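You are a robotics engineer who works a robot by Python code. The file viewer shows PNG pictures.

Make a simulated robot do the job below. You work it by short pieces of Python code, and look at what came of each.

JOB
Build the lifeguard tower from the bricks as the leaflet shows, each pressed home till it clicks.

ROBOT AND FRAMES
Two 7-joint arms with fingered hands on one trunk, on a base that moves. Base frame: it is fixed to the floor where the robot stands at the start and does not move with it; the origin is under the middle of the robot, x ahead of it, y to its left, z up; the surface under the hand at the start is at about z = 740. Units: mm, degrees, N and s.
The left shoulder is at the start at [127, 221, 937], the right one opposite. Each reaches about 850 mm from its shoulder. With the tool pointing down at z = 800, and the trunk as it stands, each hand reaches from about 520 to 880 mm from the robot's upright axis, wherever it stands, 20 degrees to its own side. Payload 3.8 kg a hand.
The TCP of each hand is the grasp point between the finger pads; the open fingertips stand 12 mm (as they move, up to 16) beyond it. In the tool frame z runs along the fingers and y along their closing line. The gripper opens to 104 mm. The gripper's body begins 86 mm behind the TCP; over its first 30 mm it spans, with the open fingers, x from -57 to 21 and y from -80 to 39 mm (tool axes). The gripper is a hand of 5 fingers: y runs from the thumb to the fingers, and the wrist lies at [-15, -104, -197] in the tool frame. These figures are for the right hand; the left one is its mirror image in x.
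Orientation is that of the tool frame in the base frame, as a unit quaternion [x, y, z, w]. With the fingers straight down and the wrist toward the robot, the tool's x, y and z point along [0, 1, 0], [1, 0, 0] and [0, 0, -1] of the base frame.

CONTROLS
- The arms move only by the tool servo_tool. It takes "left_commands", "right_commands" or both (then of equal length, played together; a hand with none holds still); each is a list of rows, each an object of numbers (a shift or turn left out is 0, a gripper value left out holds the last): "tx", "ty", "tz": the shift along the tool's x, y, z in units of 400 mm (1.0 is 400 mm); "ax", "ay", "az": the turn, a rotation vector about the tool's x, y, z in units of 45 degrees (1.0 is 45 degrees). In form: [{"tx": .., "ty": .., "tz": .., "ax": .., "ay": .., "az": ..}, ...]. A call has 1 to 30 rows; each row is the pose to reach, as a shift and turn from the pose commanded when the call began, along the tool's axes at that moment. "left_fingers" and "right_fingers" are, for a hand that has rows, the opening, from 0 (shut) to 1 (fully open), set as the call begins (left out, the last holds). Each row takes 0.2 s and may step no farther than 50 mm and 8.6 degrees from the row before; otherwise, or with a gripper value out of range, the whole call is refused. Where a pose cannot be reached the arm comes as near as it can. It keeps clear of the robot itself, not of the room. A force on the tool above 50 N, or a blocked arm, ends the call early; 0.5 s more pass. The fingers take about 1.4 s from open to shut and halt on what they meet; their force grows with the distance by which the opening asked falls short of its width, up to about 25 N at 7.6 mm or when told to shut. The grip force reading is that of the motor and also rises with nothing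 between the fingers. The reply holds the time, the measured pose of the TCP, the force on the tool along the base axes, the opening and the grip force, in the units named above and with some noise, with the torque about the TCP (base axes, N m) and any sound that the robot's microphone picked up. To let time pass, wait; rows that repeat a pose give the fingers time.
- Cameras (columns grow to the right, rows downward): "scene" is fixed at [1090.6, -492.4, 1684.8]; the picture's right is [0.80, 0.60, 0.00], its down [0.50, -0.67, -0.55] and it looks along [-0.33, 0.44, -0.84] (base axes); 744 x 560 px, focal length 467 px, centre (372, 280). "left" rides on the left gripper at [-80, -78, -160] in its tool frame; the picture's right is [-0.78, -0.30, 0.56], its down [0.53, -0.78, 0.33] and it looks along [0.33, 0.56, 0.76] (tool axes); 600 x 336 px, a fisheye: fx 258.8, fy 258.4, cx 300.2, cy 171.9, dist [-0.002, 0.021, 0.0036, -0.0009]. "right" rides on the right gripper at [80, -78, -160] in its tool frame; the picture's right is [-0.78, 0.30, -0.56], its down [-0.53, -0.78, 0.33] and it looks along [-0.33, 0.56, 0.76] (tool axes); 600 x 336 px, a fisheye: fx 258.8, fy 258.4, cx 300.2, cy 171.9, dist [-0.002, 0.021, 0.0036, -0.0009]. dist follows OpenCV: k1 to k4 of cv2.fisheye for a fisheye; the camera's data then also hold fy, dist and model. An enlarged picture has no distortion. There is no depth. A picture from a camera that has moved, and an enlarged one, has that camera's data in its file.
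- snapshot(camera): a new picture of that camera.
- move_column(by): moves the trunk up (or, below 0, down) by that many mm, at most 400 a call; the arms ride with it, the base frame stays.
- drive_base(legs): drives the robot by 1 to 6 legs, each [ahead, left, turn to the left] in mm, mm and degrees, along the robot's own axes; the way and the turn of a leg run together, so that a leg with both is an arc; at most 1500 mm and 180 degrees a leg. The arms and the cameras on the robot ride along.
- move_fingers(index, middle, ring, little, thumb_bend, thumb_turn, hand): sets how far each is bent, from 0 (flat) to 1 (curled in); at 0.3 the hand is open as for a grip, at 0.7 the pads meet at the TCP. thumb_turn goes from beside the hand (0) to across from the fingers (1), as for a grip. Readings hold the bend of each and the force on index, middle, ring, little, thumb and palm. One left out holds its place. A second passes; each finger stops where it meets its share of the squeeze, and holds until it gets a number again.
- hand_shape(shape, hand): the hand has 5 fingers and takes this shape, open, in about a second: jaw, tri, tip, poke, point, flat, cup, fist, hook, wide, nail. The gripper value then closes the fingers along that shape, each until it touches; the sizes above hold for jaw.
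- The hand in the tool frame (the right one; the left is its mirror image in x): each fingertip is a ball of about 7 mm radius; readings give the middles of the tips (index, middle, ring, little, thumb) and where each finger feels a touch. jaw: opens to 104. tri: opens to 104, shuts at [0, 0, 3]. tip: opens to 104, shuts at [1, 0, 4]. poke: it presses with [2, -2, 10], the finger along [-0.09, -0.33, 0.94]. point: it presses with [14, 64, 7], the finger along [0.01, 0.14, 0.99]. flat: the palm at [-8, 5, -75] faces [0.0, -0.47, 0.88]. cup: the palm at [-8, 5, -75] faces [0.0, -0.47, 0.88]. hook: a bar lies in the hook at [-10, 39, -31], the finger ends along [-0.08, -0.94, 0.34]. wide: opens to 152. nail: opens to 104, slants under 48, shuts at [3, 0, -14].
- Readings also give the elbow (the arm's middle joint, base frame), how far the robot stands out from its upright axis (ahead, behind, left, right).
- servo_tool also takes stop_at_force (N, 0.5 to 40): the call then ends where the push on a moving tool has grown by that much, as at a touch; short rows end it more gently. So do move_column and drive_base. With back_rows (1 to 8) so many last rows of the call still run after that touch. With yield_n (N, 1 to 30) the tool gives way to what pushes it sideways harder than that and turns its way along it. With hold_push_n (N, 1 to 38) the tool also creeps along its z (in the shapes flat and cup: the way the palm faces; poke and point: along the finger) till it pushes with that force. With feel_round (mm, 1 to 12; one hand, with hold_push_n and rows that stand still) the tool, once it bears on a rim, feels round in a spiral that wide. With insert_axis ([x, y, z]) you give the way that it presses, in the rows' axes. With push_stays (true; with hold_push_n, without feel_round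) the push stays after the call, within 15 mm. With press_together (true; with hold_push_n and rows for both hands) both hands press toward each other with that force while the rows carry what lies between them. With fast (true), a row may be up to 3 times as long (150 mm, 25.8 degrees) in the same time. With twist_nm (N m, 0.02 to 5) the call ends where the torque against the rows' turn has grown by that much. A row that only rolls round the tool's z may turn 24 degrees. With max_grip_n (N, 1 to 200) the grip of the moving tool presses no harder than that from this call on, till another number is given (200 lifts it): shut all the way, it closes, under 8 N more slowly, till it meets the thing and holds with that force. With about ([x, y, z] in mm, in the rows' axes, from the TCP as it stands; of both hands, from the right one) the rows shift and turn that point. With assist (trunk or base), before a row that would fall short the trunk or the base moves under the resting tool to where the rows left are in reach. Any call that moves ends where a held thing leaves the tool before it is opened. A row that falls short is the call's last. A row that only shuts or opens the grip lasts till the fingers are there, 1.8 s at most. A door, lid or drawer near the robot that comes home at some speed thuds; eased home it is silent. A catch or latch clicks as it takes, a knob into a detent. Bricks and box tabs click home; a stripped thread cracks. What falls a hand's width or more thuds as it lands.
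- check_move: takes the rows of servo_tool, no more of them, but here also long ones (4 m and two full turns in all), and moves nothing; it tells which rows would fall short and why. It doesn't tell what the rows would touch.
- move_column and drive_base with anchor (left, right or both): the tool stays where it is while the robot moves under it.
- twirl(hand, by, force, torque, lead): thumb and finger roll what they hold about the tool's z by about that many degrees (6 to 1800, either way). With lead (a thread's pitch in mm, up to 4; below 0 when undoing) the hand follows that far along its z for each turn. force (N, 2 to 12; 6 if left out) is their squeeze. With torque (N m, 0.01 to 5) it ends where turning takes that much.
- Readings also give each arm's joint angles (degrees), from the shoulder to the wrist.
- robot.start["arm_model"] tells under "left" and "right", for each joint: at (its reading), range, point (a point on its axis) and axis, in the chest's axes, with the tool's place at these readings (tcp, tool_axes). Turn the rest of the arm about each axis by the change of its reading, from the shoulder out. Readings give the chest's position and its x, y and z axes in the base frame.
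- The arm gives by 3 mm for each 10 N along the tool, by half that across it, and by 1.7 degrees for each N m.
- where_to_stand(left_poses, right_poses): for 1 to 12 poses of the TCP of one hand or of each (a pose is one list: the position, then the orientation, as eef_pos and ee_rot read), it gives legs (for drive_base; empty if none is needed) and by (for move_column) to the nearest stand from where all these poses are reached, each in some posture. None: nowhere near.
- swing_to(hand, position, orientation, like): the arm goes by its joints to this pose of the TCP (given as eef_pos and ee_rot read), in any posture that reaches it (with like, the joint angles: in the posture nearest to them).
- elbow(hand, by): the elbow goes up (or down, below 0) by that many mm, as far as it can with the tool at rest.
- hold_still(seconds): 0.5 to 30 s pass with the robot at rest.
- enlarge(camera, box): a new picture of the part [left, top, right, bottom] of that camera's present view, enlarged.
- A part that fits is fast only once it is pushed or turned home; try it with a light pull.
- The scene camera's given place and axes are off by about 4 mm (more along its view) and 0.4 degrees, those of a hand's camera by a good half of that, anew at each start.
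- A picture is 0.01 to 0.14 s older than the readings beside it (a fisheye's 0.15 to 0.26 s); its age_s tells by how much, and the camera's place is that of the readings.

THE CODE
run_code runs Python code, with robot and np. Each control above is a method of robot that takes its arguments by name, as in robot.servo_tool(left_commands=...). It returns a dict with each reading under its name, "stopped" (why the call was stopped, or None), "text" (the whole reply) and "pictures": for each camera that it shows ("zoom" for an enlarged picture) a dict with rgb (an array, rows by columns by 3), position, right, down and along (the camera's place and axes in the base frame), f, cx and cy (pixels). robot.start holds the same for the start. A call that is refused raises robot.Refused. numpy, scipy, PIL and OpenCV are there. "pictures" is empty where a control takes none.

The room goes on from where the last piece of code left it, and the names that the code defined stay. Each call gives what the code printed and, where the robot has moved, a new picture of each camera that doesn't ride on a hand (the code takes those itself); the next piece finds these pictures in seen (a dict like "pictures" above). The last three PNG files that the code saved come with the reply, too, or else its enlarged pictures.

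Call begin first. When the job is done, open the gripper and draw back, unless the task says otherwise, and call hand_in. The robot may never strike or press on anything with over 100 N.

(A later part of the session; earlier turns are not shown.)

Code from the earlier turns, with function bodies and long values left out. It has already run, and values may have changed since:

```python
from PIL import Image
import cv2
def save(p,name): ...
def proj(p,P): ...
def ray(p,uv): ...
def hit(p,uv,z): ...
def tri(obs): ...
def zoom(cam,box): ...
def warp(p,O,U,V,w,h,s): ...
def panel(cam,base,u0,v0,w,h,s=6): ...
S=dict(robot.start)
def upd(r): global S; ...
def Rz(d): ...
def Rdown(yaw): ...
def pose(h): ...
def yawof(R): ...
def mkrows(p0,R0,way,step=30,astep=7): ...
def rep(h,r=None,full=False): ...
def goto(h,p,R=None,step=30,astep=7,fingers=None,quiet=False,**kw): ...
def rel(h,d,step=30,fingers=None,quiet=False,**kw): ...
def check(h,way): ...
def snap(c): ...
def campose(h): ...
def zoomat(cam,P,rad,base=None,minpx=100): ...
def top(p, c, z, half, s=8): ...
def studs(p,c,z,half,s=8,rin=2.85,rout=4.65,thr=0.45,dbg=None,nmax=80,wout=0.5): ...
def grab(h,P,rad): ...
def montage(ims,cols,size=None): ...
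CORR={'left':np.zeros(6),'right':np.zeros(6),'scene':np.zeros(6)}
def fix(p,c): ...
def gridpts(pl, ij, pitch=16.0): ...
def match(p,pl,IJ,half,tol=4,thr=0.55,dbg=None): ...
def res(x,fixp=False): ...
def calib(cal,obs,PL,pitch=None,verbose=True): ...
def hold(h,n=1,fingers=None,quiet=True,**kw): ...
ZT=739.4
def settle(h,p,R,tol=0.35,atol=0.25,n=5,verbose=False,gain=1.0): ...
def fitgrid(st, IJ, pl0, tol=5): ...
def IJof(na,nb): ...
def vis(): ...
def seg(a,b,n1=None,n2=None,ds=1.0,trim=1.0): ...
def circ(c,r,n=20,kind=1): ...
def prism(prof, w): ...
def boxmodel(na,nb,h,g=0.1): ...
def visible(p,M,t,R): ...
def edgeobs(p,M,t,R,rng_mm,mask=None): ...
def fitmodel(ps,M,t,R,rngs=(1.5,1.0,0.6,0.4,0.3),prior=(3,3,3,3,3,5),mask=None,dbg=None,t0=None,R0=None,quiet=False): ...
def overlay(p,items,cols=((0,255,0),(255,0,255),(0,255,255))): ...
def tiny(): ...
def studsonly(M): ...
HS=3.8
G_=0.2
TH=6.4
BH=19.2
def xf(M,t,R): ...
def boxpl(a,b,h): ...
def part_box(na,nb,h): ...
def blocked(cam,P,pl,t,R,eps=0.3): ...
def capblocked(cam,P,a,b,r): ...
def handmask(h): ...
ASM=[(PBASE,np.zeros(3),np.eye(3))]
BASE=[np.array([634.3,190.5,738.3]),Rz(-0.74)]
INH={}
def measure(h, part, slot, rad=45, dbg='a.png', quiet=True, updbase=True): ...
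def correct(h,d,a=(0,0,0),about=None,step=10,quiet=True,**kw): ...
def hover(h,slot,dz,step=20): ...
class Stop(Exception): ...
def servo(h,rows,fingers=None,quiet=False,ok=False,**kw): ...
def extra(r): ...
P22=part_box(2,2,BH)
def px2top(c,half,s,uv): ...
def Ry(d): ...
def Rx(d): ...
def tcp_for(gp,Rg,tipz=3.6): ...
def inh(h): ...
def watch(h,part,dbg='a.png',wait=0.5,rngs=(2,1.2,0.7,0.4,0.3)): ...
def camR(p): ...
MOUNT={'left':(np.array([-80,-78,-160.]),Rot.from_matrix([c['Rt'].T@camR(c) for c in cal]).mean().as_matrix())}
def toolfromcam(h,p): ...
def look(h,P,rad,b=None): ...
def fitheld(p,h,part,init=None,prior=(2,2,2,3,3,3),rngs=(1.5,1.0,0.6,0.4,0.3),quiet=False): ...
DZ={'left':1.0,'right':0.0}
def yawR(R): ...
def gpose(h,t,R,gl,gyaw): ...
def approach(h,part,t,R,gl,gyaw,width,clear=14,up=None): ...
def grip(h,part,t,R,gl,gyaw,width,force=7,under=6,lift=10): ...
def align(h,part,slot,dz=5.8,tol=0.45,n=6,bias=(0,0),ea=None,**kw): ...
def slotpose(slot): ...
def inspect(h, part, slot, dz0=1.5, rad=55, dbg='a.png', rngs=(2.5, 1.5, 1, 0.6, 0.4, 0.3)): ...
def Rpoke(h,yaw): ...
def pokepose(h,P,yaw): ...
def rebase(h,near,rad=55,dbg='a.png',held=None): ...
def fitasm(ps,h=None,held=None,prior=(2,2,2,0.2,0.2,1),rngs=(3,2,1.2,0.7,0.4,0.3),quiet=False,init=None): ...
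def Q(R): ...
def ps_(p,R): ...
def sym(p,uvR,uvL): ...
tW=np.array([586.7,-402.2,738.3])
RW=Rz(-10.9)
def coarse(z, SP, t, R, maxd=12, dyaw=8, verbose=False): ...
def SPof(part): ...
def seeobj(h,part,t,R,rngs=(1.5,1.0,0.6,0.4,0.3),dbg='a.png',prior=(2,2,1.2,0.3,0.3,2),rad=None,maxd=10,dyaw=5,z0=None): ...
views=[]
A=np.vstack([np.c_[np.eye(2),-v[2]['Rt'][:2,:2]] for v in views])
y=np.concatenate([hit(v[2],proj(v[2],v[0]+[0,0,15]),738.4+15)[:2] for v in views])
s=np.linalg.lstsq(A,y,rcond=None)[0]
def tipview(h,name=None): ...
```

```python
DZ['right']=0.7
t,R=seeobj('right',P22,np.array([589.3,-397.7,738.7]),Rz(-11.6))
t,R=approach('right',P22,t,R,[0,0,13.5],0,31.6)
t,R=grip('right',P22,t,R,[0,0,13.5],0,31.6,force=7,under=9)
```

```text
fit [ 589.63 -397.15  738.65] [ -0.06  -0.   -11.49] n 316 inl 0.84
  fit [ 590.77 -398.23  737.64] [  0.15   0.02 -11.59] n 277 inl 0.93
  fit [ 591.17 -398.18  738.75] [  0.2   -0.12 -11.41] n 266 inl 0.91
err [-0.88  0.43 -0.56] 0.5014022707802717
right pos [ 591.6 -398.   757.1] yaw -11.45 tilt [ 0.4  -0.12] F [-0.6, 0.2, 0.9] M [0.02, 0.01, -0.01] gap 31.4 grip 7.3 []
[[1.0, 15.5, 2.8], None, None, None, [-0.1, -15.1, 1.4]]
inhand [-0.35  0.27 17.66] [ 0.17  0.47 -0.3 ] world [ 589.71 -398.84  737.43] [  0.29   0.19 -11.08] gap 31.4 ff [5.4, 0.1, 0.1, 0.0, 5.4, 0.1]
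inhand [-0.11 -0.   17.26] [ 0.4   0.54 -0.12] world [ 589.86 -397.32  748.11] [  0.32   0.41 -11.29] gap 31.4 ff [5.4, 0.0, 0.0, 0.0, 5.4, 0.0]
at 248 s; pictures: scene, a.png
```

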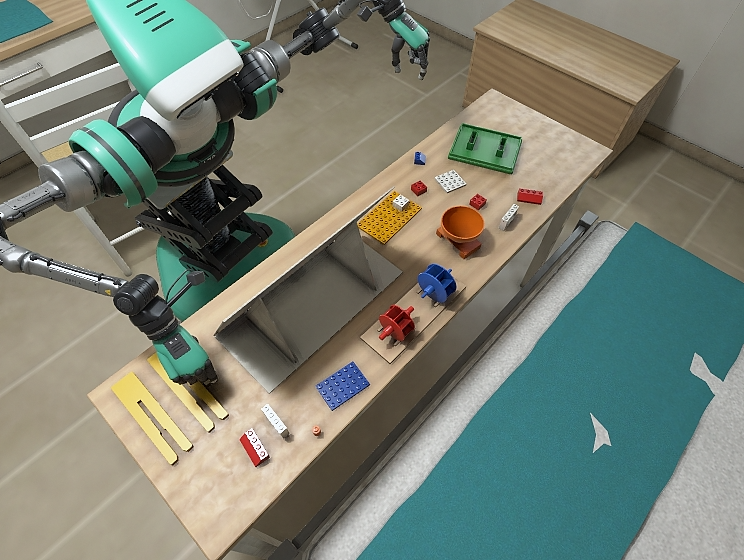

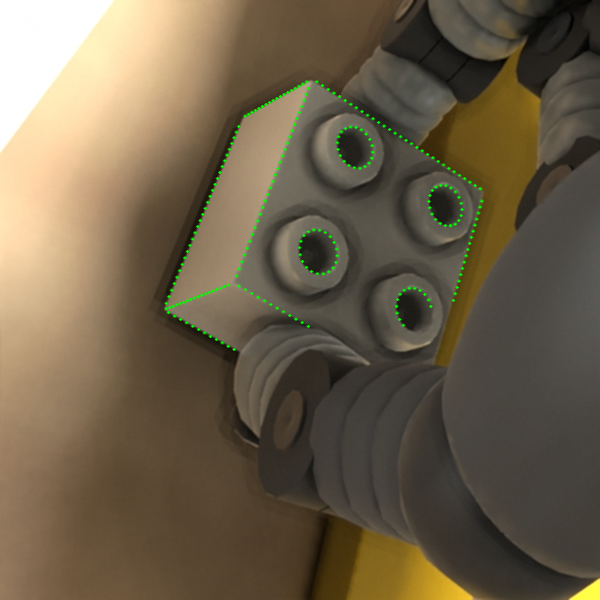

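```python
def drive(x,y,hd=0,**kw):
    X,Y,H=S['robot x, y, heading']; d=Rz(-H)@np.array([x-X,y-Y,0])
    r=upd(robot.drive_base(legs=[[float(d[0]),float(d[1]),float(hd-H)]],**kw)); print('base',S['robot x, y, heading'],extra(r),r['stopped'])
    if r['stopped']: raise Stop(r['stopped'])
    return r
rel('right',[0,-8,25],step=10,quiet=True)
goto('right',[470,-405,800],Rdown(-3),step=15)
watch('right',P22)
drive(53,470); rep('right'); rep('left')
watch('right',P22)
```

```text
right pos [ 470.  -403.6  798.9] yaw -2.59 tilt [-0.32  0.33] F [0.7, 0.6, -0.1] M [-0.01, 0.04, -0.03] gap 31.3 grip 7.2 []
inhand [-0.2   0.17 17.53] [ 0.5   0.71 -0.19] world [ 470.36 -403.7   781.06] [ 0.    0.86 -2.41] gap 31.3 ff [5.4, 0.0, 0.1, 0.0, 5.5, 0.0]
base [50.9, 466.1, -0.1] [] None
right pos [520.3  61.5 798.6] yaw -2.76 tilt [-0.4   0.41] F [0.0, -0.1, 0.7] M [-0.04, 0.01, -0.02] gap 31.3 grip 7.3 
left pos [531.8 943.5 950.3] yaw 9.82 tilt [ 0.36 -0.46] F [-0.2, 0.1, -0.4] M [-0.03, 0.0, -0.05] gap 50.9 grip 0.1 
inhand [-0.56  0.62 18.48] [ 0.48  0.92 -0.2 ] world [520.27  61.06 779.89] [ 0.29  0.77 -2.63] gap 31.3 ff [5.3, 0.1, 0.0, 0.0, 5.4, 0.0]
at 256 s; pictures: scene, a.png
```

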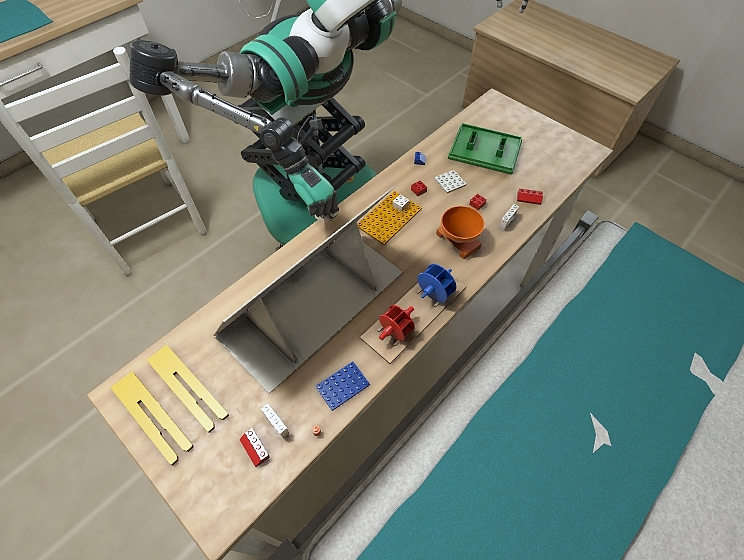

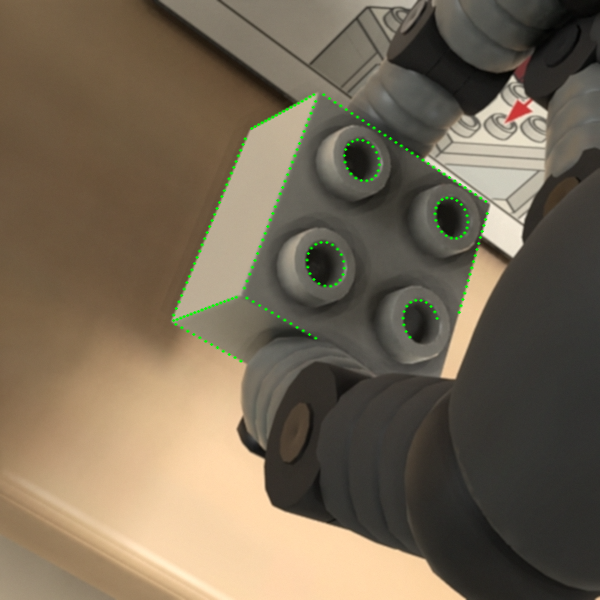

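```python
def asmSP(): return np.vstack([SPof(q)@b.T+a for q,a,b in ASM])
def findbase(h,held=None,rad=65,dbg='a.png',maxd=7.5,near=None):
    upd(robot.hold_still(seconds=0.5)); z=look(h,BASE[0]+[0,0,10] if near is None else near,rad)
    t,R=coarse(z,asmSP(),np.r_[BASE[0][:2],ZT-DZ[h]],Rz(yawR(BASE[1])),maxd,4)
    hd=None
    if held is not None: hd=(held,z['tcp']+z['Rt']@INH[h][0],z['Rt']@INH[h][1])
    M2,t2,R2=fitasm(z,h,hd,init=(t,R),rngs=(1.5,1,.6,.4,.3)); BASE[0],BASE[1]=t2,R2
    if dbg: Image.fromarray(overlay(z,[(M2,t2,R2)])).save(dbg)
slotW2=(np.array([0,-16,TH]),np.eye(3))
goto('right',[535,180,800],Rdown(-3),step=15,quiet=True)
hover('right',slotW2,35,step=12)
findbase('right',P22,dbg='b.png')
hover('right',slotW2,9,step=7)
e,a,c=measure('right',P22,slotW2,quiet=False)
```

```text
right pos [630.1 178.  799. ] yaw -3.32 tilt [-0.41 -0.07] F [0.5, -0.1, 0.3] M [-0.02, -0.02, -0.01] gap 30.2 grip 7.0 []
  fit [631.02 191.79 739.17] [ 0.15 -0.17 -2.54] n 1179 inl 0.84
right pos [628.5 175.2 773. ] yaw -2.75 tilt [-0.58 -0.72] F [0.0, -0.8, -0.3] M [0.01, -0.01, 0.0] gap 30.2 grip 6.7 []
  fit [629.29 174.99 756.25] [-0.38 -1.62 -2.41] n 237 inl 0.87
  fit [631.25 191.28 739.1 ] [ 0.14 -0.27 -2.58] n 788 inl 0.82
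offset [-1.2  -0.3  10.79] angles [-0.58 -1.33  0.15] base [631.25 191.28 739.1 ] -2.58 inhand [-0.12  0.14 17.17]
at 263 s; pictures: scene, b.png, a.png
```

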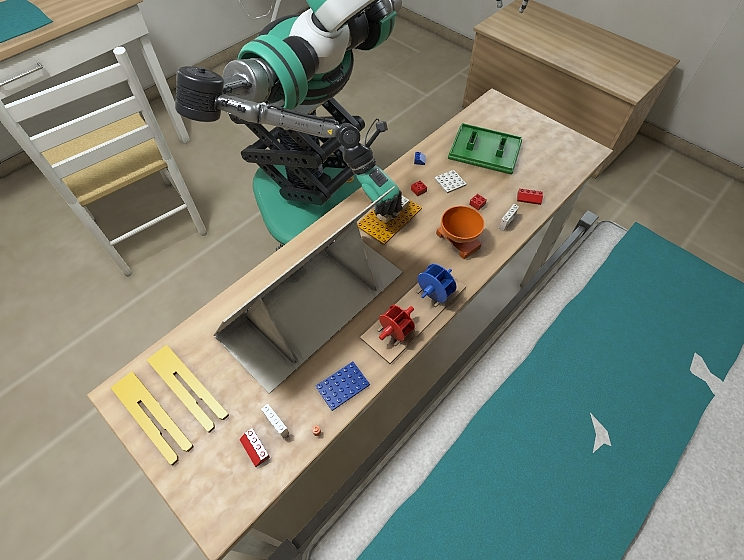

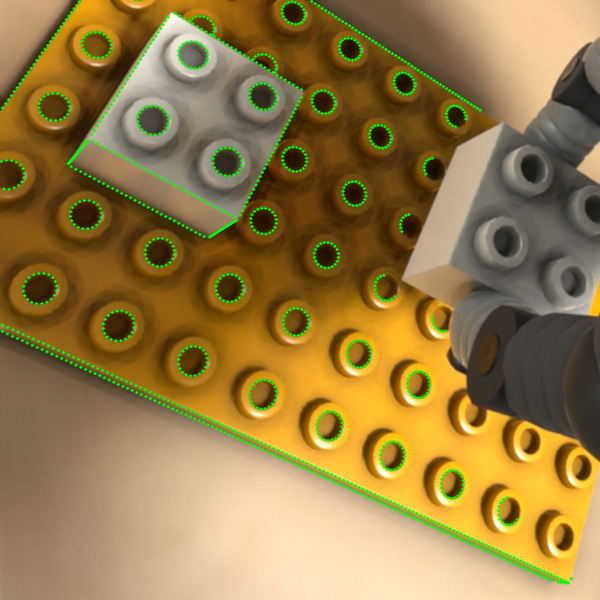

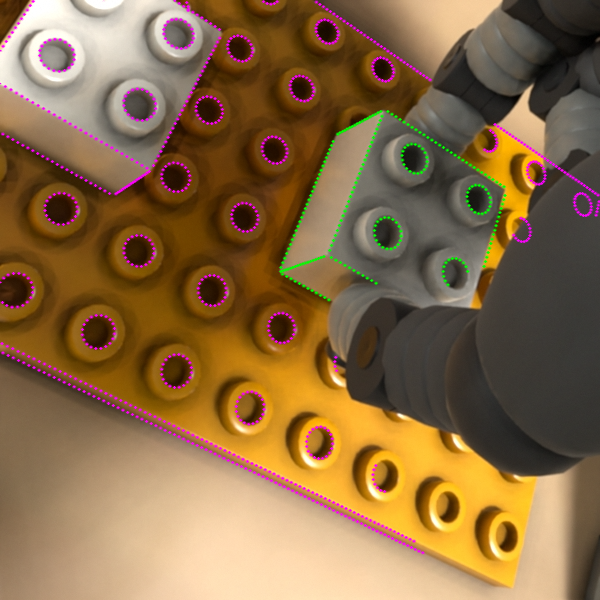

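```python
def align(h,part,slot,dz=5.8,tol=0.55,atol=1.0,n=6,bias=(0,0),ea=None,**kw):
    for i in range(n):
        e,a,c=ea if (ea is not None and i==0) else measure(h,part,slot,**kw)
        d=np.array([bias[0]-e[0],bias[1]-e[1],dz-e[2]])
        if np.abs(d[:2]).max()<tol and abs(d[2])<1.3 and np.abs(a).max()<atol: break
        if i==n-1: break
        if np.abs(d).max()>8 or np.abs(a).max()>8: raise Stop('offset too large')
        correct(h,d*(0.9 if i<2 else 0.7),-a*0.7*(np.abs(a)>0.5*atol),about=c,step=3)
    return e,a,c
def lower(h,part,slot,e,F=2.0,**kw):
    r_=rel(h,[0,0,-e[2]+0.5],step=0.8,stop_at_force=F,quiet=True)
    return measure(h,part,slot,**kw)
e,a,c=align('right',P22,slotW2,ea=(e,a,c))
e,a,c=lower('right',P22,slotW2,e)
```

```text
offset [-0.12 -0.71  6.49] angles [-0.14 -0.42  0.06] base [631.77 192.03 739.26] -2.52 inhand [-0.14  0.17 17.3 ]
offset [-0.74  0.18  6.24] angles [-0.19 -0.36  0.05] base [629.41 191.8  737.44] -2.60 inhand [-0.11  0.03 17.05]
offset [-0.45  0.17  5.79] angles [-0.18 -0.36  0.03] base [629.3  191.82 737.41] -2.59 inhand [-0.1   0.02 17.04]
right pos [630.1 175.4 766.1] yaw -2.84 tilt [-0.32  0.17] F [0.5, 0.4, 0.9] M [-0.02, -0.01, 0.0] gap 30.7 grip 7.2 ["stopped in row 5 (right hand): the force on the tool changed by as much as was asked; the commanded pose now lies on the row's line, as far along as the tool got"]
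offset [-0.23  0.15  3.75] angles [ 0.27 -0.19  0.14] base [631.48 191.16 737.83] -2.59 inhand [-0.01  0.19 16.84]
at 268 s; pictures: scene, a.png
```

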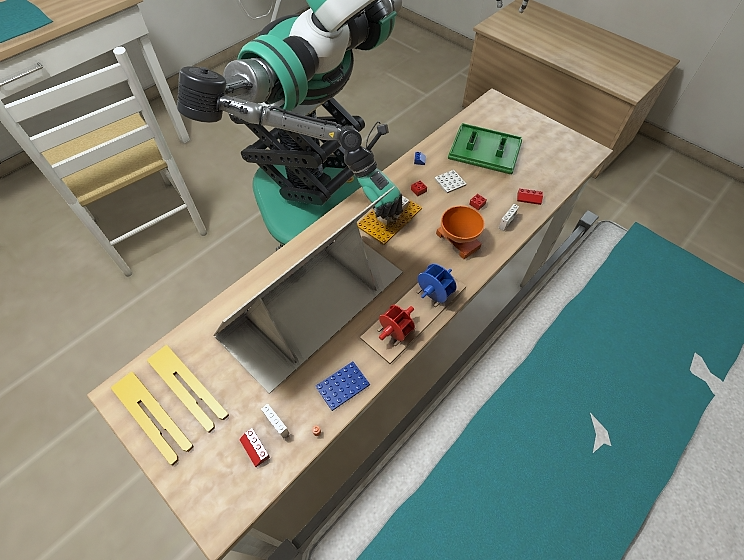

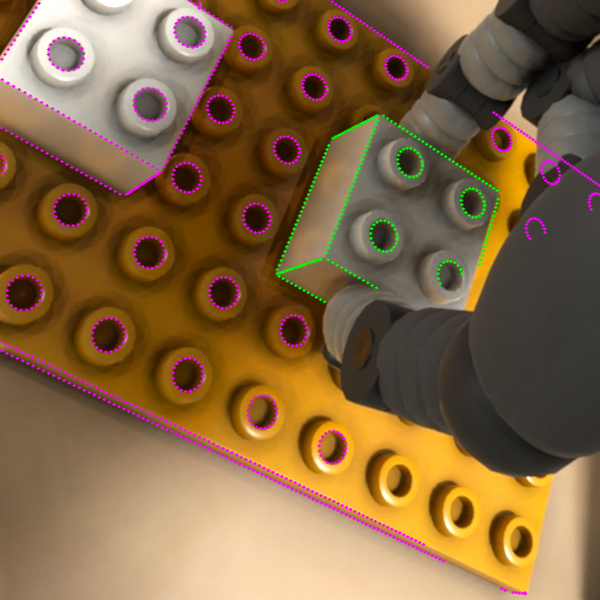

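```python
def nudge(h,part,slot,F=5,grip=None,**kw):
    if grip: hold(h,2,grip[0],max_grip_n=grip[1])
    r=hold(h,8,hold_push_n=F,quiet=False)
    return measure(h,part,slot,**kw)
def release(h,width,clear=13,up=34,back=1.0):
    if back: rel(h,[0,0,back],step=1,quiet=True)
    hold(h,4,(width+clear)/104)
    rel(h,[0,0,up],step=7,quiet=True)
def touchpoke(h,Ploc,yaw,held=None,hgt=0):
    # Ploc: point on the top face in the assembly frame
    P=BASE[0]+BASE[1]@np.asarray(Ploc,float); p,Rp=pokepose(h,P,yaw)
    goto(h,p+[0,0,14+hgt],Rp,step=10,astep=4,quiet=True)
    rebase(h,P-[0,0,10],held=held,dbg=None); P=BASE[0]+BASE[1]@np.asarray(Ploc,float); p,Rp=pokepose(h,P,yaw)
    goto(h,p+[0,0,7],Rp,step=3,quiet=True)
    r=rel(h,[0,0,-12],step=1,stop_at_force=2.0,quiet=True); print('  touch at',pose(h)[0]-p,S.get(h+'_touch'))
    if not r['stopped']: raise Stop('no touch')
def press(h,Fs=(8,12,16,20),n=8,**kw):
    for F in Fs:
        r=hold(h,n,hold_push_n=F,quiet=True,**kw); print('  F',F,S[h+'_contact_force'],'pos',S[h+'_eef_pos'],S[h+'_fingertips'][0],extra(r))
        if 'click' in r['text']: return True
    return False
e,a,c=nudge('right',P22,slotW2,5,(0.2,10))
assert np.abs(e[:2]).max()<0.7
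release('right',31.6,up=38)
e,a,c=inspect('right',P22,slotW2,3.2)
assert np.abs(e[:2]).max()<0.7 and np.abs(a).max()<2
upd(robot.hand_shape(shape='poke',hand='right'))
ts,Rs=slotpose(slotW2)
touchpoke('right',slotW2[0]+[0,0,BH+3.2],-3,held=(P22,ts+[0,0,3],Rs))
save(look('right',ts+[0,0,15],35),'b.png')
press('right',(7,11,15),yield_n=1.0)
```

```text
right pos [629.7 176.6 766.8] yaw -2.76 tilt [-0.32  0.17] F [-0.7, -0.4, 5.3] M [0.0, 0.01, -0.02] gap 28.7 grip 10.1 []
offset [-0.1   0.1   3.42] angles [-0.16  1.16  0.14] base [630.94 191.07 738.73] -2.52 inhand [-0.46  0.17 16.69]
offset [-0.16  0.15  3.59] angles [-0.84  1.19 -0.02] base [631.5  192.36 738.82] -2.53
base [632.14 191.54 738.59] -2.67
right pos [628.2 172.7 778. ] yaw -3.93 tilt [  4.3  -19.63] F [-0.2, 0.5, 1.9] M [0.01, 0.01, -0.04] gap 0.0 grip 0.2 ["stopped in row 10 (right hand): the force on the tool changed by as much as was asked; the commanded pose now lies on the row's line, as far along as the tool got"]
  touch at [ 0.2  -0.72  0.09] [[1.7, -3.2, 5.1], None, None, None, None]
  F 7 [-0.7, 0.2, 7.8] pos [626.7, 174.0, 777.3] [2.2, 2.0, 3.3] []
right pos [628.  173.3 774.3] yaw -3.80 tilt [  4.22 -20.37] F [-0.4, -1.1, 11.6] M [0.03, -0.07, -0.03] gap 0.0 grip 0.1 ['heard: click']
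  F 11 [-0.4, -1.1, 11.6] pos [628.0, 173.3, 774.3] [2.7, -0.2, 2.7] ['heard: click']
at 288 s; pictures: scene, a.png, b.png
```

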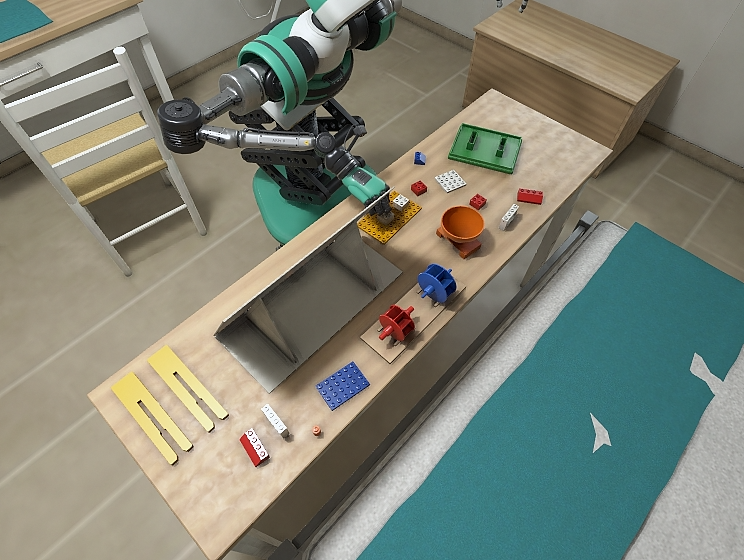

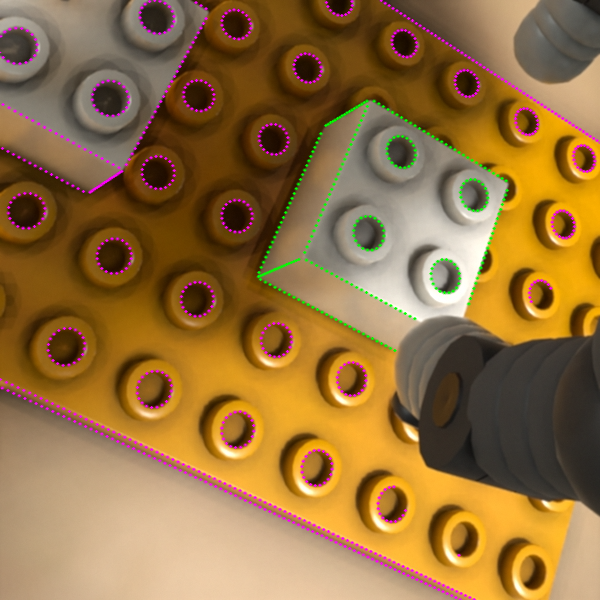

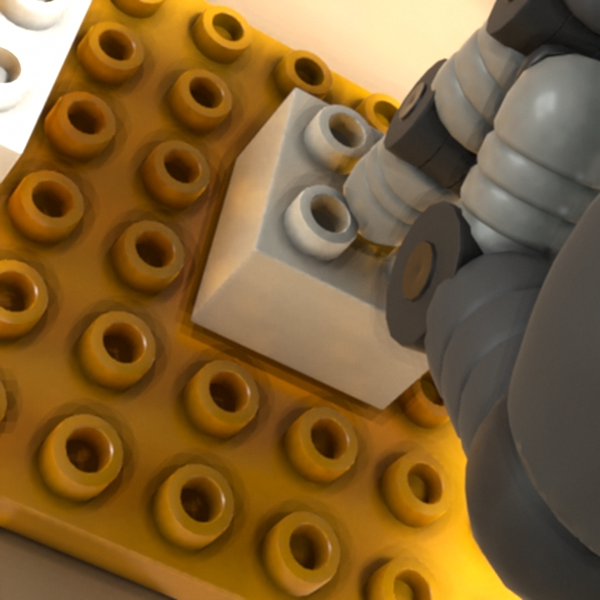

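```python
def unpress(h,up=38,yaw=None,shape='tip',f=0.55):
    rel(h,[0,0,8],step=2,quiet=True); rel(h,[0,0,up-8],step=10,quiet=True)
    goto(h,pose(h)[0],Rdown(yawof(pose(h)[1]) if yaw is None else yaw),astep=5,quiet=True)
    if shape: upd(robot.hand_shape(shape=shape,hand=h)); hold(h,2,f)
def seat(h,part,slot,dbg='a.png',add=True):
    ts,Rs=slotpose(slot); upd(robot.hold_still(seconds=0.5)); z=look(h,ts,60)
    t,R=coarse(z,asmSP(),np.r_[BASE[0][:2],ZT-DZ[h]],Rz(yawR(BASE[1])),7.5,4); BASE[0],BASE[1]=t,R
    e,a,c=inspect(h,part,slot,0.3,dbg=dbg,rngs=(1.5,1,.6,.4,.3))
    ts,Rs=slotpose(slot); z1=look(h,ts+[0,0,part['h']/2],max(25,np.abs(part['M'][:,:2]).max()*1.25))
    M=part['M']; P=M[:,:3]@Rs.T+ts; bl=handmask(h)(z1['position'],P)
    for q,a_,b_ in ASM: bl|=blocked(z1['position'],P,q['pl'],BASE[0]+BASE[1]@a_,BASE[1]@b_)
    t1,R1=fitmodel(z1,M[~bl],ts,Rs,rngs=(1.5,1,0.6,0.4,0.3),prior=(0.01,0.01,2,0.01,0.01,0.01),quiet=True); print('seat height %.2f'%(t1-ts)[2])
    if add: ASM.append((part,*slot))
unpress('right',yaw=-3); seat('right',P22,slotW2)
def relbase(p):
    X,Y,H=S['robot x, y, heading']; return Rz(H)@np.array(p,float)+[X,Y,0]
goto('right',[520,170,880],Rdown(0),quiet=True)
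goto('right',relbase([440,-400,950]),Rdown(0))
drive(20,50); rep('right'); rep('left')
```

```text
offset [-0.11  0.03  0.43] angles [-0.78 -0.11  0.05] base [629.72 191.44 738.07] -2.78
seat height -0.00
right pos [489.4  64.1 952.5] yaw 0.16 tilt [0.32 0.  ] F [-1.1, -0.3, -0.1] M [0.0, 0.02, -0.02] gap 56.5 grip 0.1 []
base [21.6, 58.6, 0.0] [] None
right pos [ 459.7 -344.7  951.3] yaw 0.16 tilt [0.08 0.08] F [-0.2, -0.3, 0.3] M [0.01, 0.05, -0.01] gap 56.5 grip 0.2 
left pos [500.9 535.3 951.1] yaw 9.65 tilt [ 0.51 -0.28] F [0.0, -0.7, 0.3] M [0.05, 0.03, -0.02] gap 50.9 grip 0.0
at 301 s; pictures: scene, a.png
```

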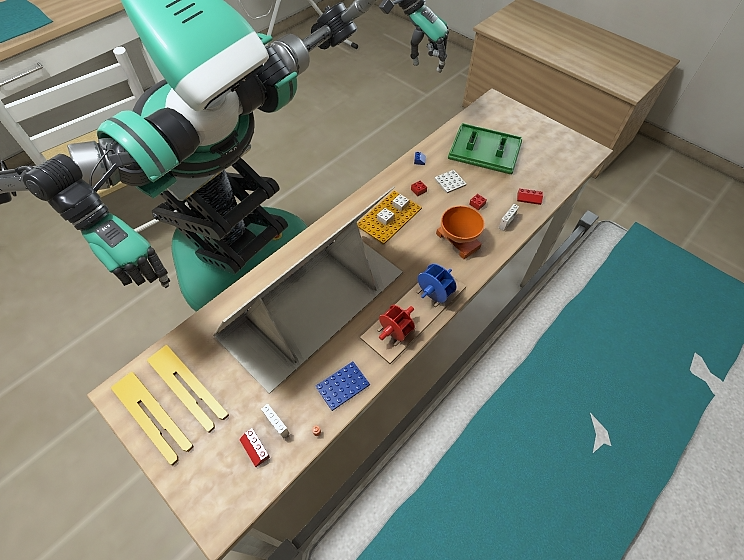

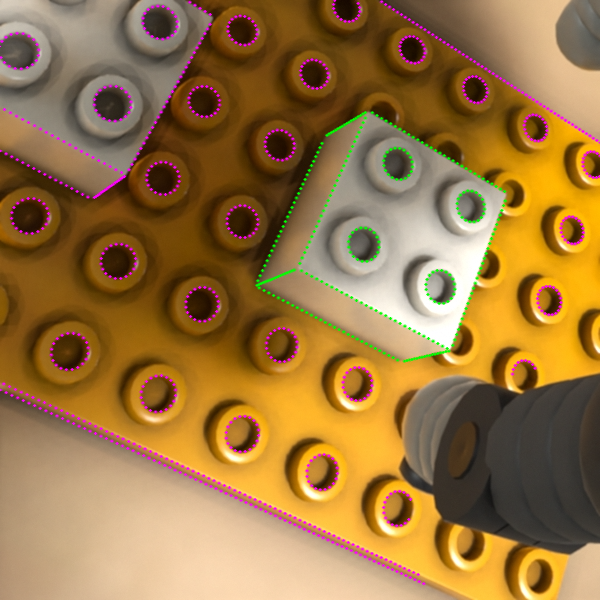

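```python
goto('left',[575,425,820],Rdown(0),quiet=True); upd(robot.hold_still(seconds=0.5))
z=look('left',[580,411,750],38); st=studs(z,[580,411],761.4,35,dbg='a.png',nmax=2); print(st); save(z,'b.png')
```

```text
[[562.51 420.57 761.4    0.84]
 [570.41 406.7  761.4    0.84]]
at 303 s; pictures: scene, a.png, b.png
```

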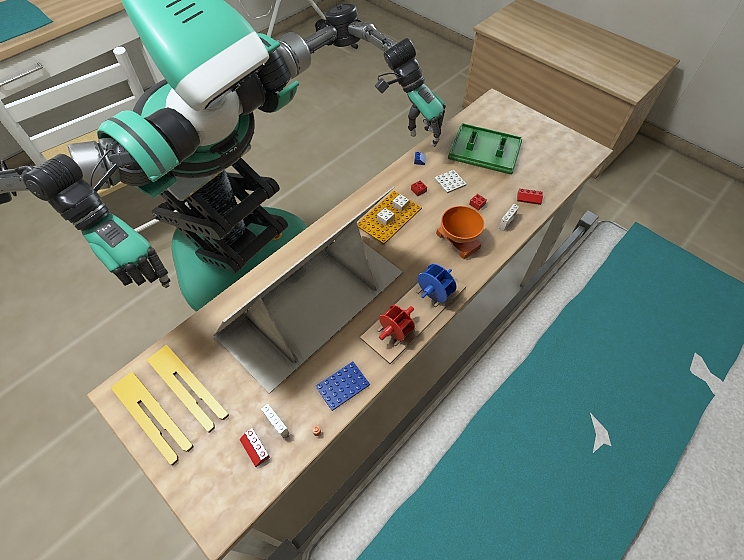

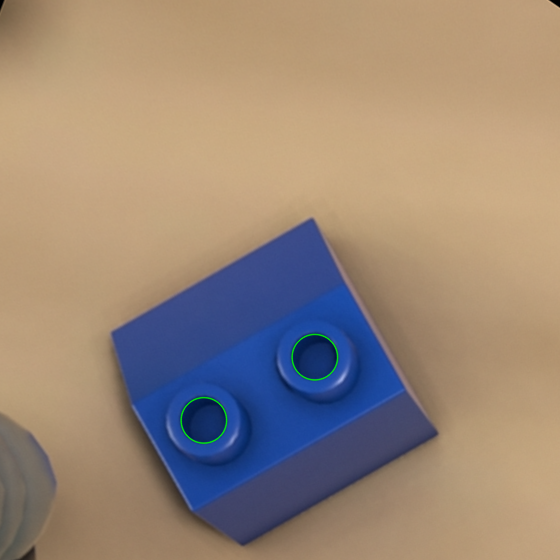

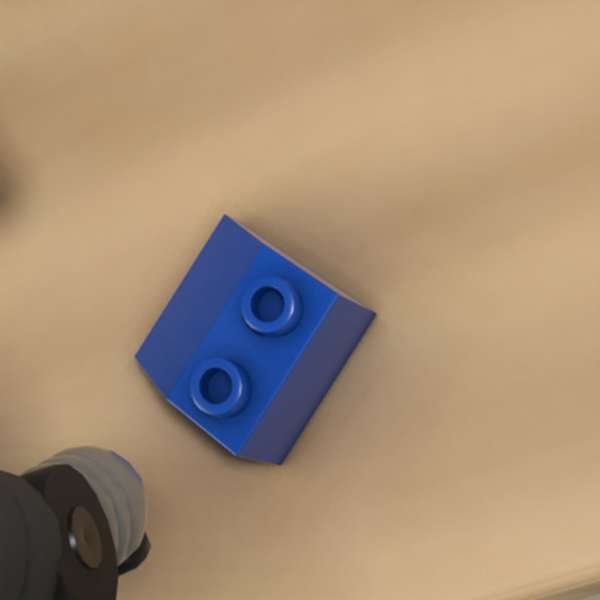

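```python
def part_slope(na,lip=6.4):
    b=16-G_; prof=[(-b,0),(b,0),(b,BH),(0,BH),(-b,lip)]
    M=np.vstack([prism(prof,na*16-2*G_)]+[circ([(i-(na-1)/2)*16,8,BH+HS],2.85) for i in range(na)])
    n=np.array([0,-(BH-lip),b]); n/=np.linalg.norm(n)
    return dict(M=M,pl=np.vstack([boxpl(na*8-G_,b,BH),np.r_[n,n[2]*BH]]),h=BH,IJ=np.array([((i-(na-1)/2),0.5) for i in range(na)]))
RS=Rz(119.7); tS=np.r_[st[:,:2].mean(0),738.4]-RS@[0,8,0]
for lip in (3.2,4.8,5.6,6.4): fitmodel(z,part_slope(2,lip)['M'],tS,RS,prior=(1,1,1,.3,.3,1))
PS2=part_slope(2)
t,R=seeobj('left',PS2,tS,RS)
check('left',[([573,417,800],Rdown(60)),([573,417,800],Rdown(90)),([573,417,800],Rdown(120)),([573,417,755],Rdown(120))])
check('left',[([573,417,800],Rdown(-60)),([573,417,755],Rdown(-60)),([573,417,770],Rdown(-90)),([573,417,755],Rdown(-120))])
```

```text
fit [573.81 418.14 737.43] [ -0.33  -0.18 119.93] n 236 inl 0.91
  fit [573.84 418.08 737.51] [ -0.39  -0.07 119.83] n 266 inl 0.83
  fit [573.88 418.01 737.57] [ -0.44   0.08 119.7 ] n 266 inl 0.83
  fit [573.99 418.1  737.  ] [ -0.19   0.15 119.64] n 264 inl 0.95
  fit [573.86 417.97 736.96] [ -0.2    0.15 119.63] n 263 inl 0.97
every row is in reach
left fingertips at the last pose, as now bent (base frame): [[557.0, 446.0, 752.0], [568.0, 409.0, 803.0], [555.0, 399.0, 812.0], [546.0, 392.0, 818.0], [590.0, 388.0, 753.0]]
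every row is in reach
left fingertips at the last pose, as now bent (base frame): [[557.0, 389.0, 752.0], [583.0, 416.0, 803.0], [599.0, 411.0, 812.0], [609.0, 406.0, 818.0], [591.0, 447.0, 753.0]]
at 304 s; pictures: scene, a.png
```

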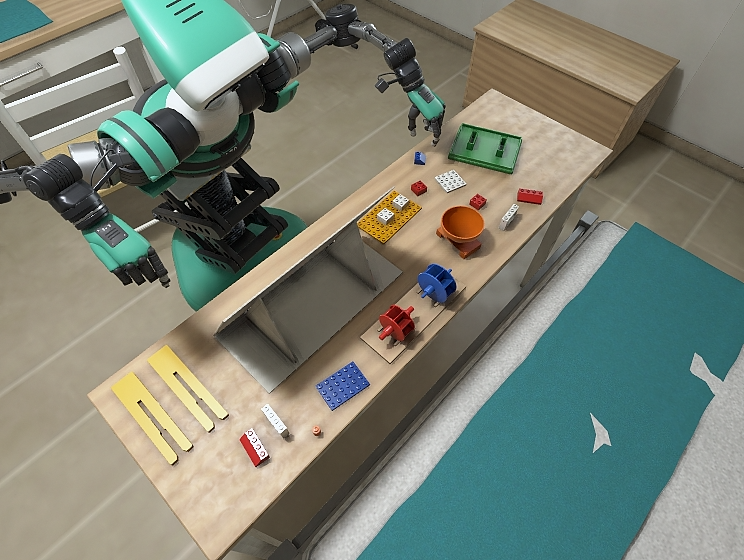

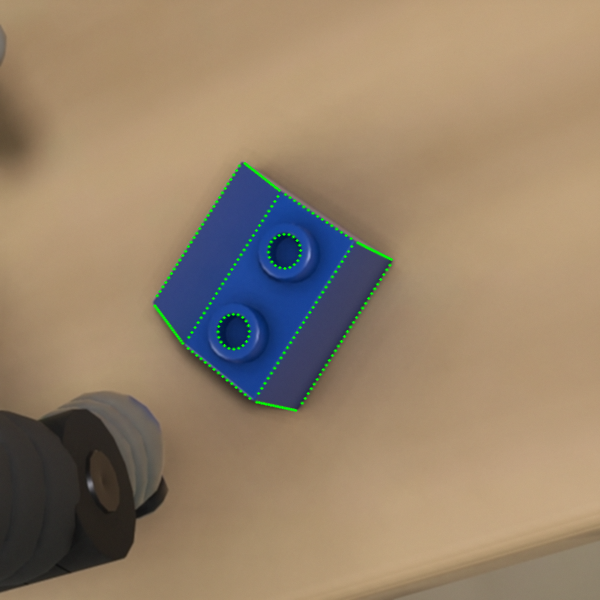

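```python
goto('left',[573,417,805],Rdown(60),astep=6,quiet=True); goto('left',[573,417,800],Rdown(115),astep=6)
glS=[0,3,12.8]
t,R=approach('left',PS2,t,R,glS,0,31.6)
t,R=grip('left',PS2,t,R,glS,0,31.6,force=7,under=9)
```

```text
left pos [571.  416.4 800.4] yaw 114.82 tilt [ 0.02 -0.11] F [0.6, -1.0, 0.9] M [-0.04, -0.01, -0.03] gap 50.9 grip 0.0 []
  fit [573.59 419.04 736.83] [ -0.25  -0.   119.74] n 257 inl 0.82
  fit [573.78 418.34 736.31] [ -0.27  -0.   119.52] n 267 inl 0.79
err [-1.21 -0.36 -0.89] -0.1113891543374308
left pos [570.3 416.  754.3] yaw 119.66 tilt [ 0.06 -0.22] F [-1.0, -0.1, 0.7] M [0.0, 0.02, -0.02] gap 28.9 grip 7.2 []
[[0.7, 15.6, 3.8], None, None, None, [-0.7, -14.8, 2.5]]
inhand [-2.91  0.85 17.46] [ 1.32 -0.64 -0.26] world [572.04 420.01 735.98] [ -0.61   1.26 119.71] gap 28.9 ff [5.8, 0.1, 0.0, 0.0, 5.9, 0.0]
inhand [-2.89  0.75 17.4 ] [ 1.29 -0.24 -0.18] world [573.19 419.42 745.92] [ -0.35   1.18 119.65] gap 28.9 ff [5.8, 0.1, 0.0, 0.0, 5.8, 0.0]
at 318 s; pictures: scene, a.png
```

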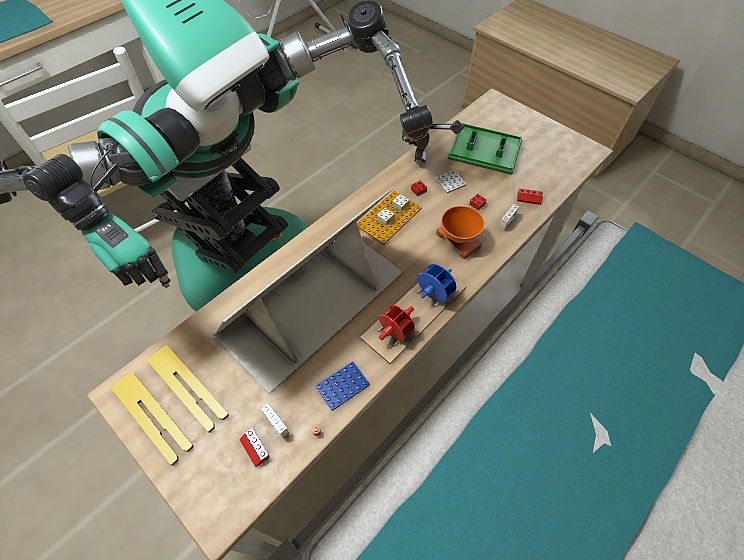

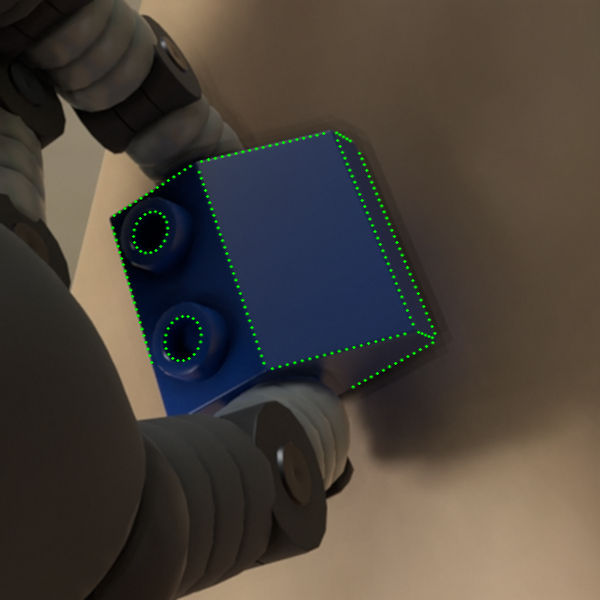

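```python
rel('left',[0,0,30],step=10,quiet=True)
goto('left',[580,400,800],Rdown(60),astep=5,quiet=True); goto('left',[590,330,810],Rdown(-3),astep=5,quiet=True)
watch('left',PS2,dbg=None)
slotS=(np.array([0,-48,TH]),np.eye(3)); slotSo=(np.array([0,-51,TH]),np.eye(3))
hover('left',slotSo,48,step=15)
findbase('left',PS2,dbg=None)
hover('left',slotSo,27,step=7)
e,a,c=measure('left',PS2,slotS,quiet=False)
```

```text
inhand [-2.9   0.88 17.51] [ 0.73 -0.62  0.24] world [589.2  327.38 793.66] [-0.58  0.52 -3.1 ] gap 28.9 ff [5.8, 0.1, 0.1, 0.0, 5.7, 0.1]
left pos [628.  142.1 810.2] yaw -2.76 tilt [ 0.63 -0.66] F [-0.2, 0.4, 0.4] M [0.0, 0.02, 0.0] gap 28.8 grip 6.6 []
  fit [629.71 191.68 739.58] [ 0.04 -0.03 -3.07] n 679 inl 0.87
left pos [625.3 143.7 789.2] yaw -2.60 tilt [ 0.63 -0.66] F [-0.1, -0.1, -0.3] M [0.0, 0.01, 0.02] gap 28.8 grip 7.1 []
  fit [625.09 140.89 773.63] [ 0.18  0.51 -2.91] n 224 inl 0.88
  fit [629.27 191.62 738.19] [ 0.08  0.15 -3.  ] n 647 inl 0.88
offset [-1.67 -2.78 29.11] angles [0.12 0.36 0.1 ] base [629.27 191.62 738.19] -3.00 inhand [-3.32  0.43 16.57]
at 330 s; pictures: scene, a.png
```

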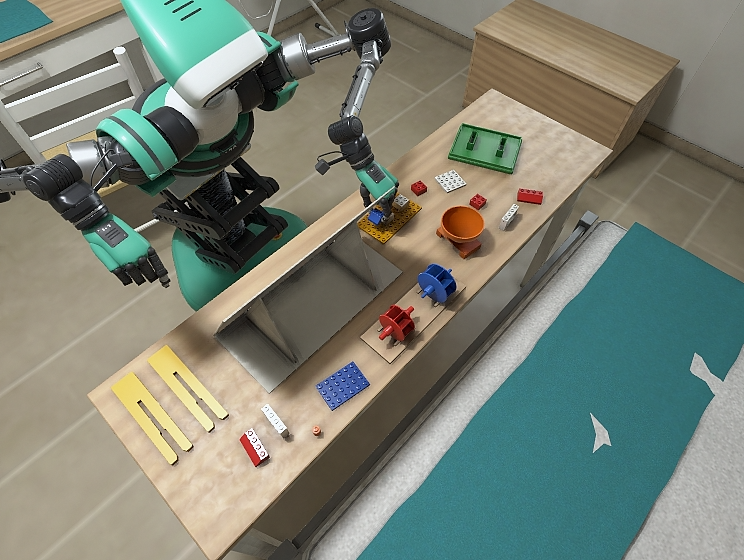

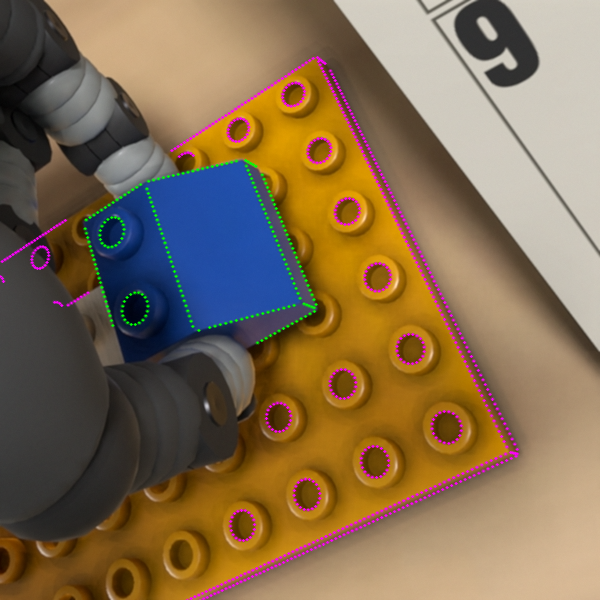

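```python
rel('left',[1.4,0.6,-4],step=3,quiet=True)
rel('left',[0,0,-18],step=2.5,stop_at_force=2,quiet=True)
e,a,c=align('left',PS2,slotS,bias=(0,-0.15),tol=0.5)
e,a,c=lower('left',PS2,slotS,e)
```

```text
offset [-0.27 -2.98  7.23] angles [-0.57 -1.56  0.47] base [628.72 192.25 738.21] -3.02 inhand [-3.32 -0.03 16.68]
offset [-0.96 -0.47  5.75] angles [-0.01 -0.58  1.02] base [630.6  191.25 738.36] -3.17 inhand [-3.33 -0.04 16.62]
offset [0.24 0.2  5.45] angles [ 0.1  -0.1  -0.72] base [629.54 191.3  738.17] -2.97 inhand [-3.05  0.34 16.54]
left pos [627.8 146.5 762.8] yaw -3.32 tilt [0.75 0.71] F [-0.5, 0.7, 1.2] M [0.02, 0.02, 0.02] gap 29.2 grip 6.8 ["stopped in row 7 (left hand): the force on the tool changed by as much as was asked; the commanded pose now lies on the row's line, as far along as the tool got"]
offset [0.42 0.2  2.27] angles [-1.42  0.1  -0.35] base [629.88 193.02 738.  ] -3.03 inhand [-3.13  0.52 16.51]
at 338 s; pictures: scene, a.png
```

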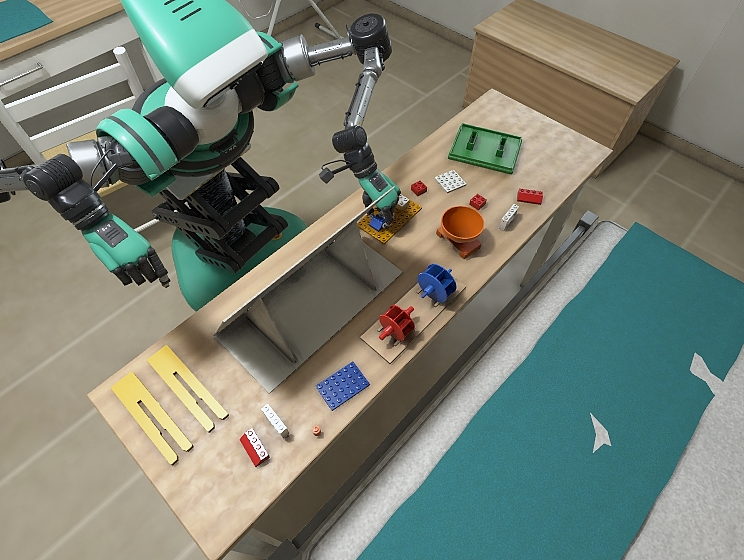

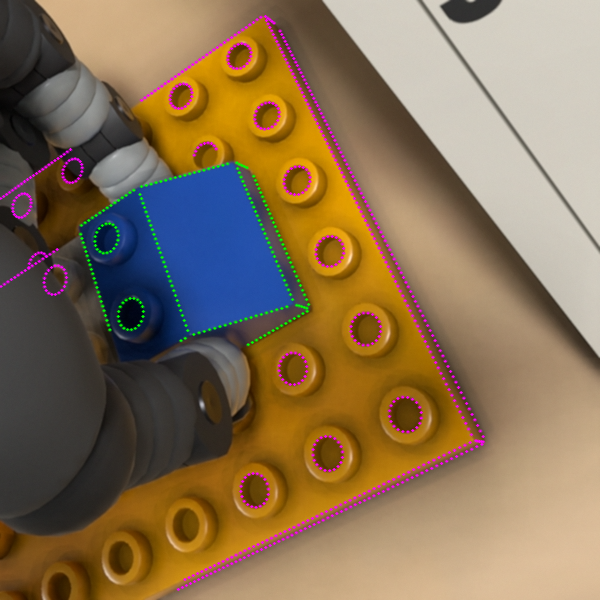

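```python
e,a,c=nudge('left',PS2,slotS,5,(0.2,10))
assert np.abs(e[:2]).max()<0.8
release('left',31.6,up=40)
e,a,c=inspect('left',PS2,slotS,3.0)
assert np.abs(e[:2]).max()<0.8 and np.abs(a).max()<2.5
upd(robot.hand_shape(shape='poke',hand='left'))
ts,Rs=slotpose(slotS)
touchpoke('left',slotS[0]+[0,5.5,BH+3.2+2.5],-3,held=(PS2,ts+[0,0,3],Rs))
upd(robot.hold_still(seconds=0.5)); save(look('left',ts+[0,0,15],35),'b.png')
```

```text
left pos [628.7 147.3 763.1] yaw -3.24 tilt [0.83 0.62] F [-1.6, 0.9, 5.1] M [-0.01, 0.05, 0.04] gap 29.2 grip 10.0 []
offset [0.34 0.11 2.19] angles [-1.78  0.88 -0.35] base [630.5  191.23 738.19] -3.02 inhand [-3.12  0.21 15.87]
offset [-0.13 -0.34  3.63] angles [-1.27  0.58 -0.25] base [630.61 192.41 738.53] -2.84
base [632.06 192.27 738.93] -2.96
left pos [626.3 152.8 776.4] yaw -1.68 tilt [ -6.07 -19.22] F [-0.4, 0.3, -0.1] M [-0.02, 0.01, 0.03] gap 0.3 grip 0.1 ["stopped in row 12 (left hand): the force on the tool changed by as much as was asked; the commanded pose now lies on the row's line, as far along as the tool got"]
  touch at [-0.54  0.56 -4.58] [[-0.4, 16.4, 4.1], None, None, None, [1.1, -16.2, 3.5]]
at 354 s; pictures: scene, a.png, b.png
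```

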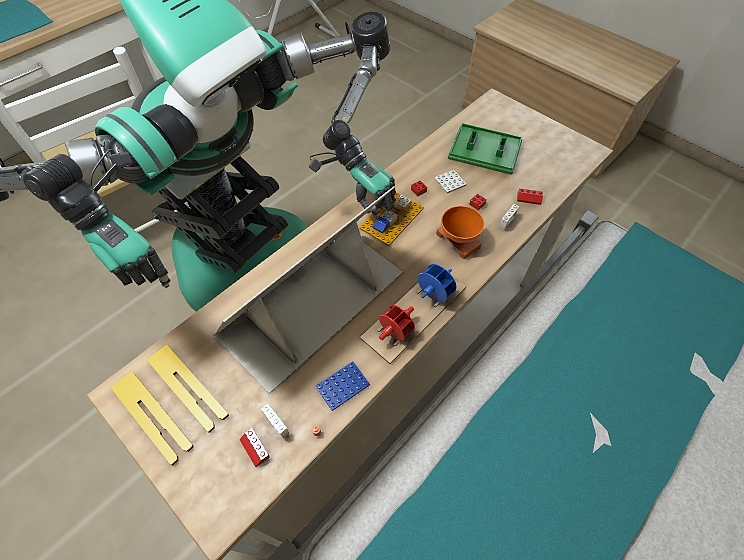

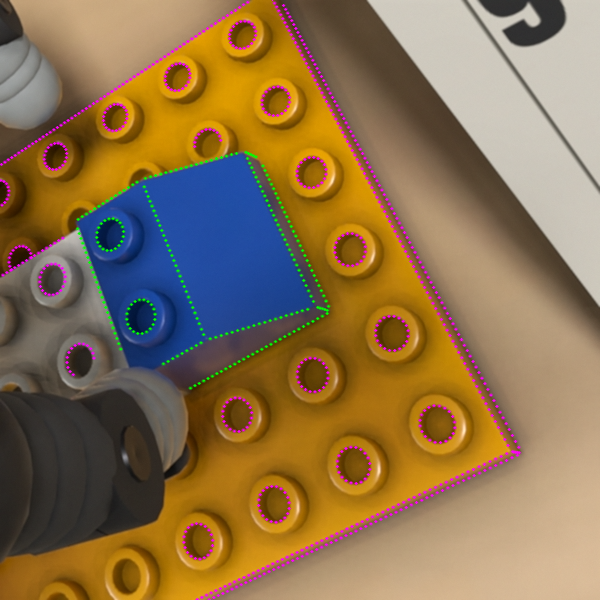

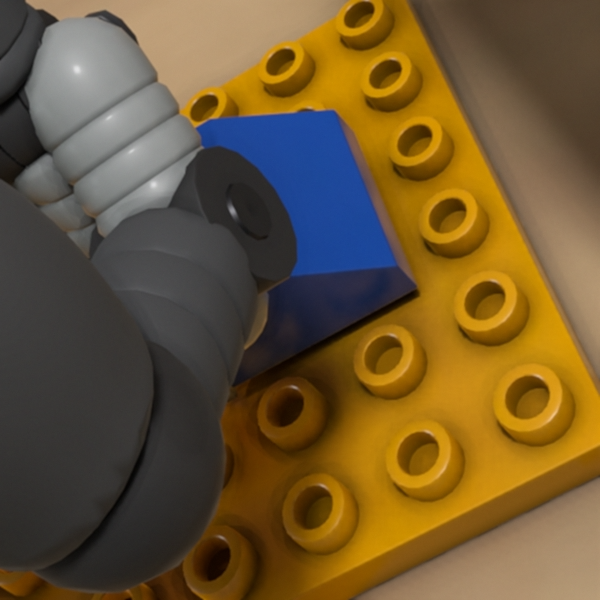

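```python
def upd(r):
    global S
    for k in ('left_touch','right_touch','left_mean force','right_mean force'): S.pop(k,None)
    for k,v in r.items():
        if k!='pictures': S[k]=v
    return r
r_=upd(robot.hold_still(seconds=0.5)); rep('left',r_,True); print(S.get('left_touch'),S['left_shape'])
save(zoomat('scene',ts+[0,0,20],20),'a.png')
```

```text
left pos [626.3 152.7 776.3] yaw -1.68 tilt [ -6.07 -19.22] F [0.3, 0.4, 0.3] M [-0.02, -0.03, 0.03] gap 0.3 grip 0.1 []
  ff [0.0, 0.1, 0.1, 0.0, 0.0, 0.1] tips [[-4.5, -13.2, -3.3], [8.9, -3.9, -47.4], [24.9, -6.4, -56.5], [37.3, -9.4, -62.2], [-16.3, 5.8, -38.7]] bend [0.75, 0.93, 0.95, 0.96, 1.0, 0.86] q [133.3, 51.4, -111.6, 127.4, 36.6, -63.6, 93.7] elbow [342.9, 489.8, 992.7]
None poke
at 354 s; pictures: scene, a.png
```

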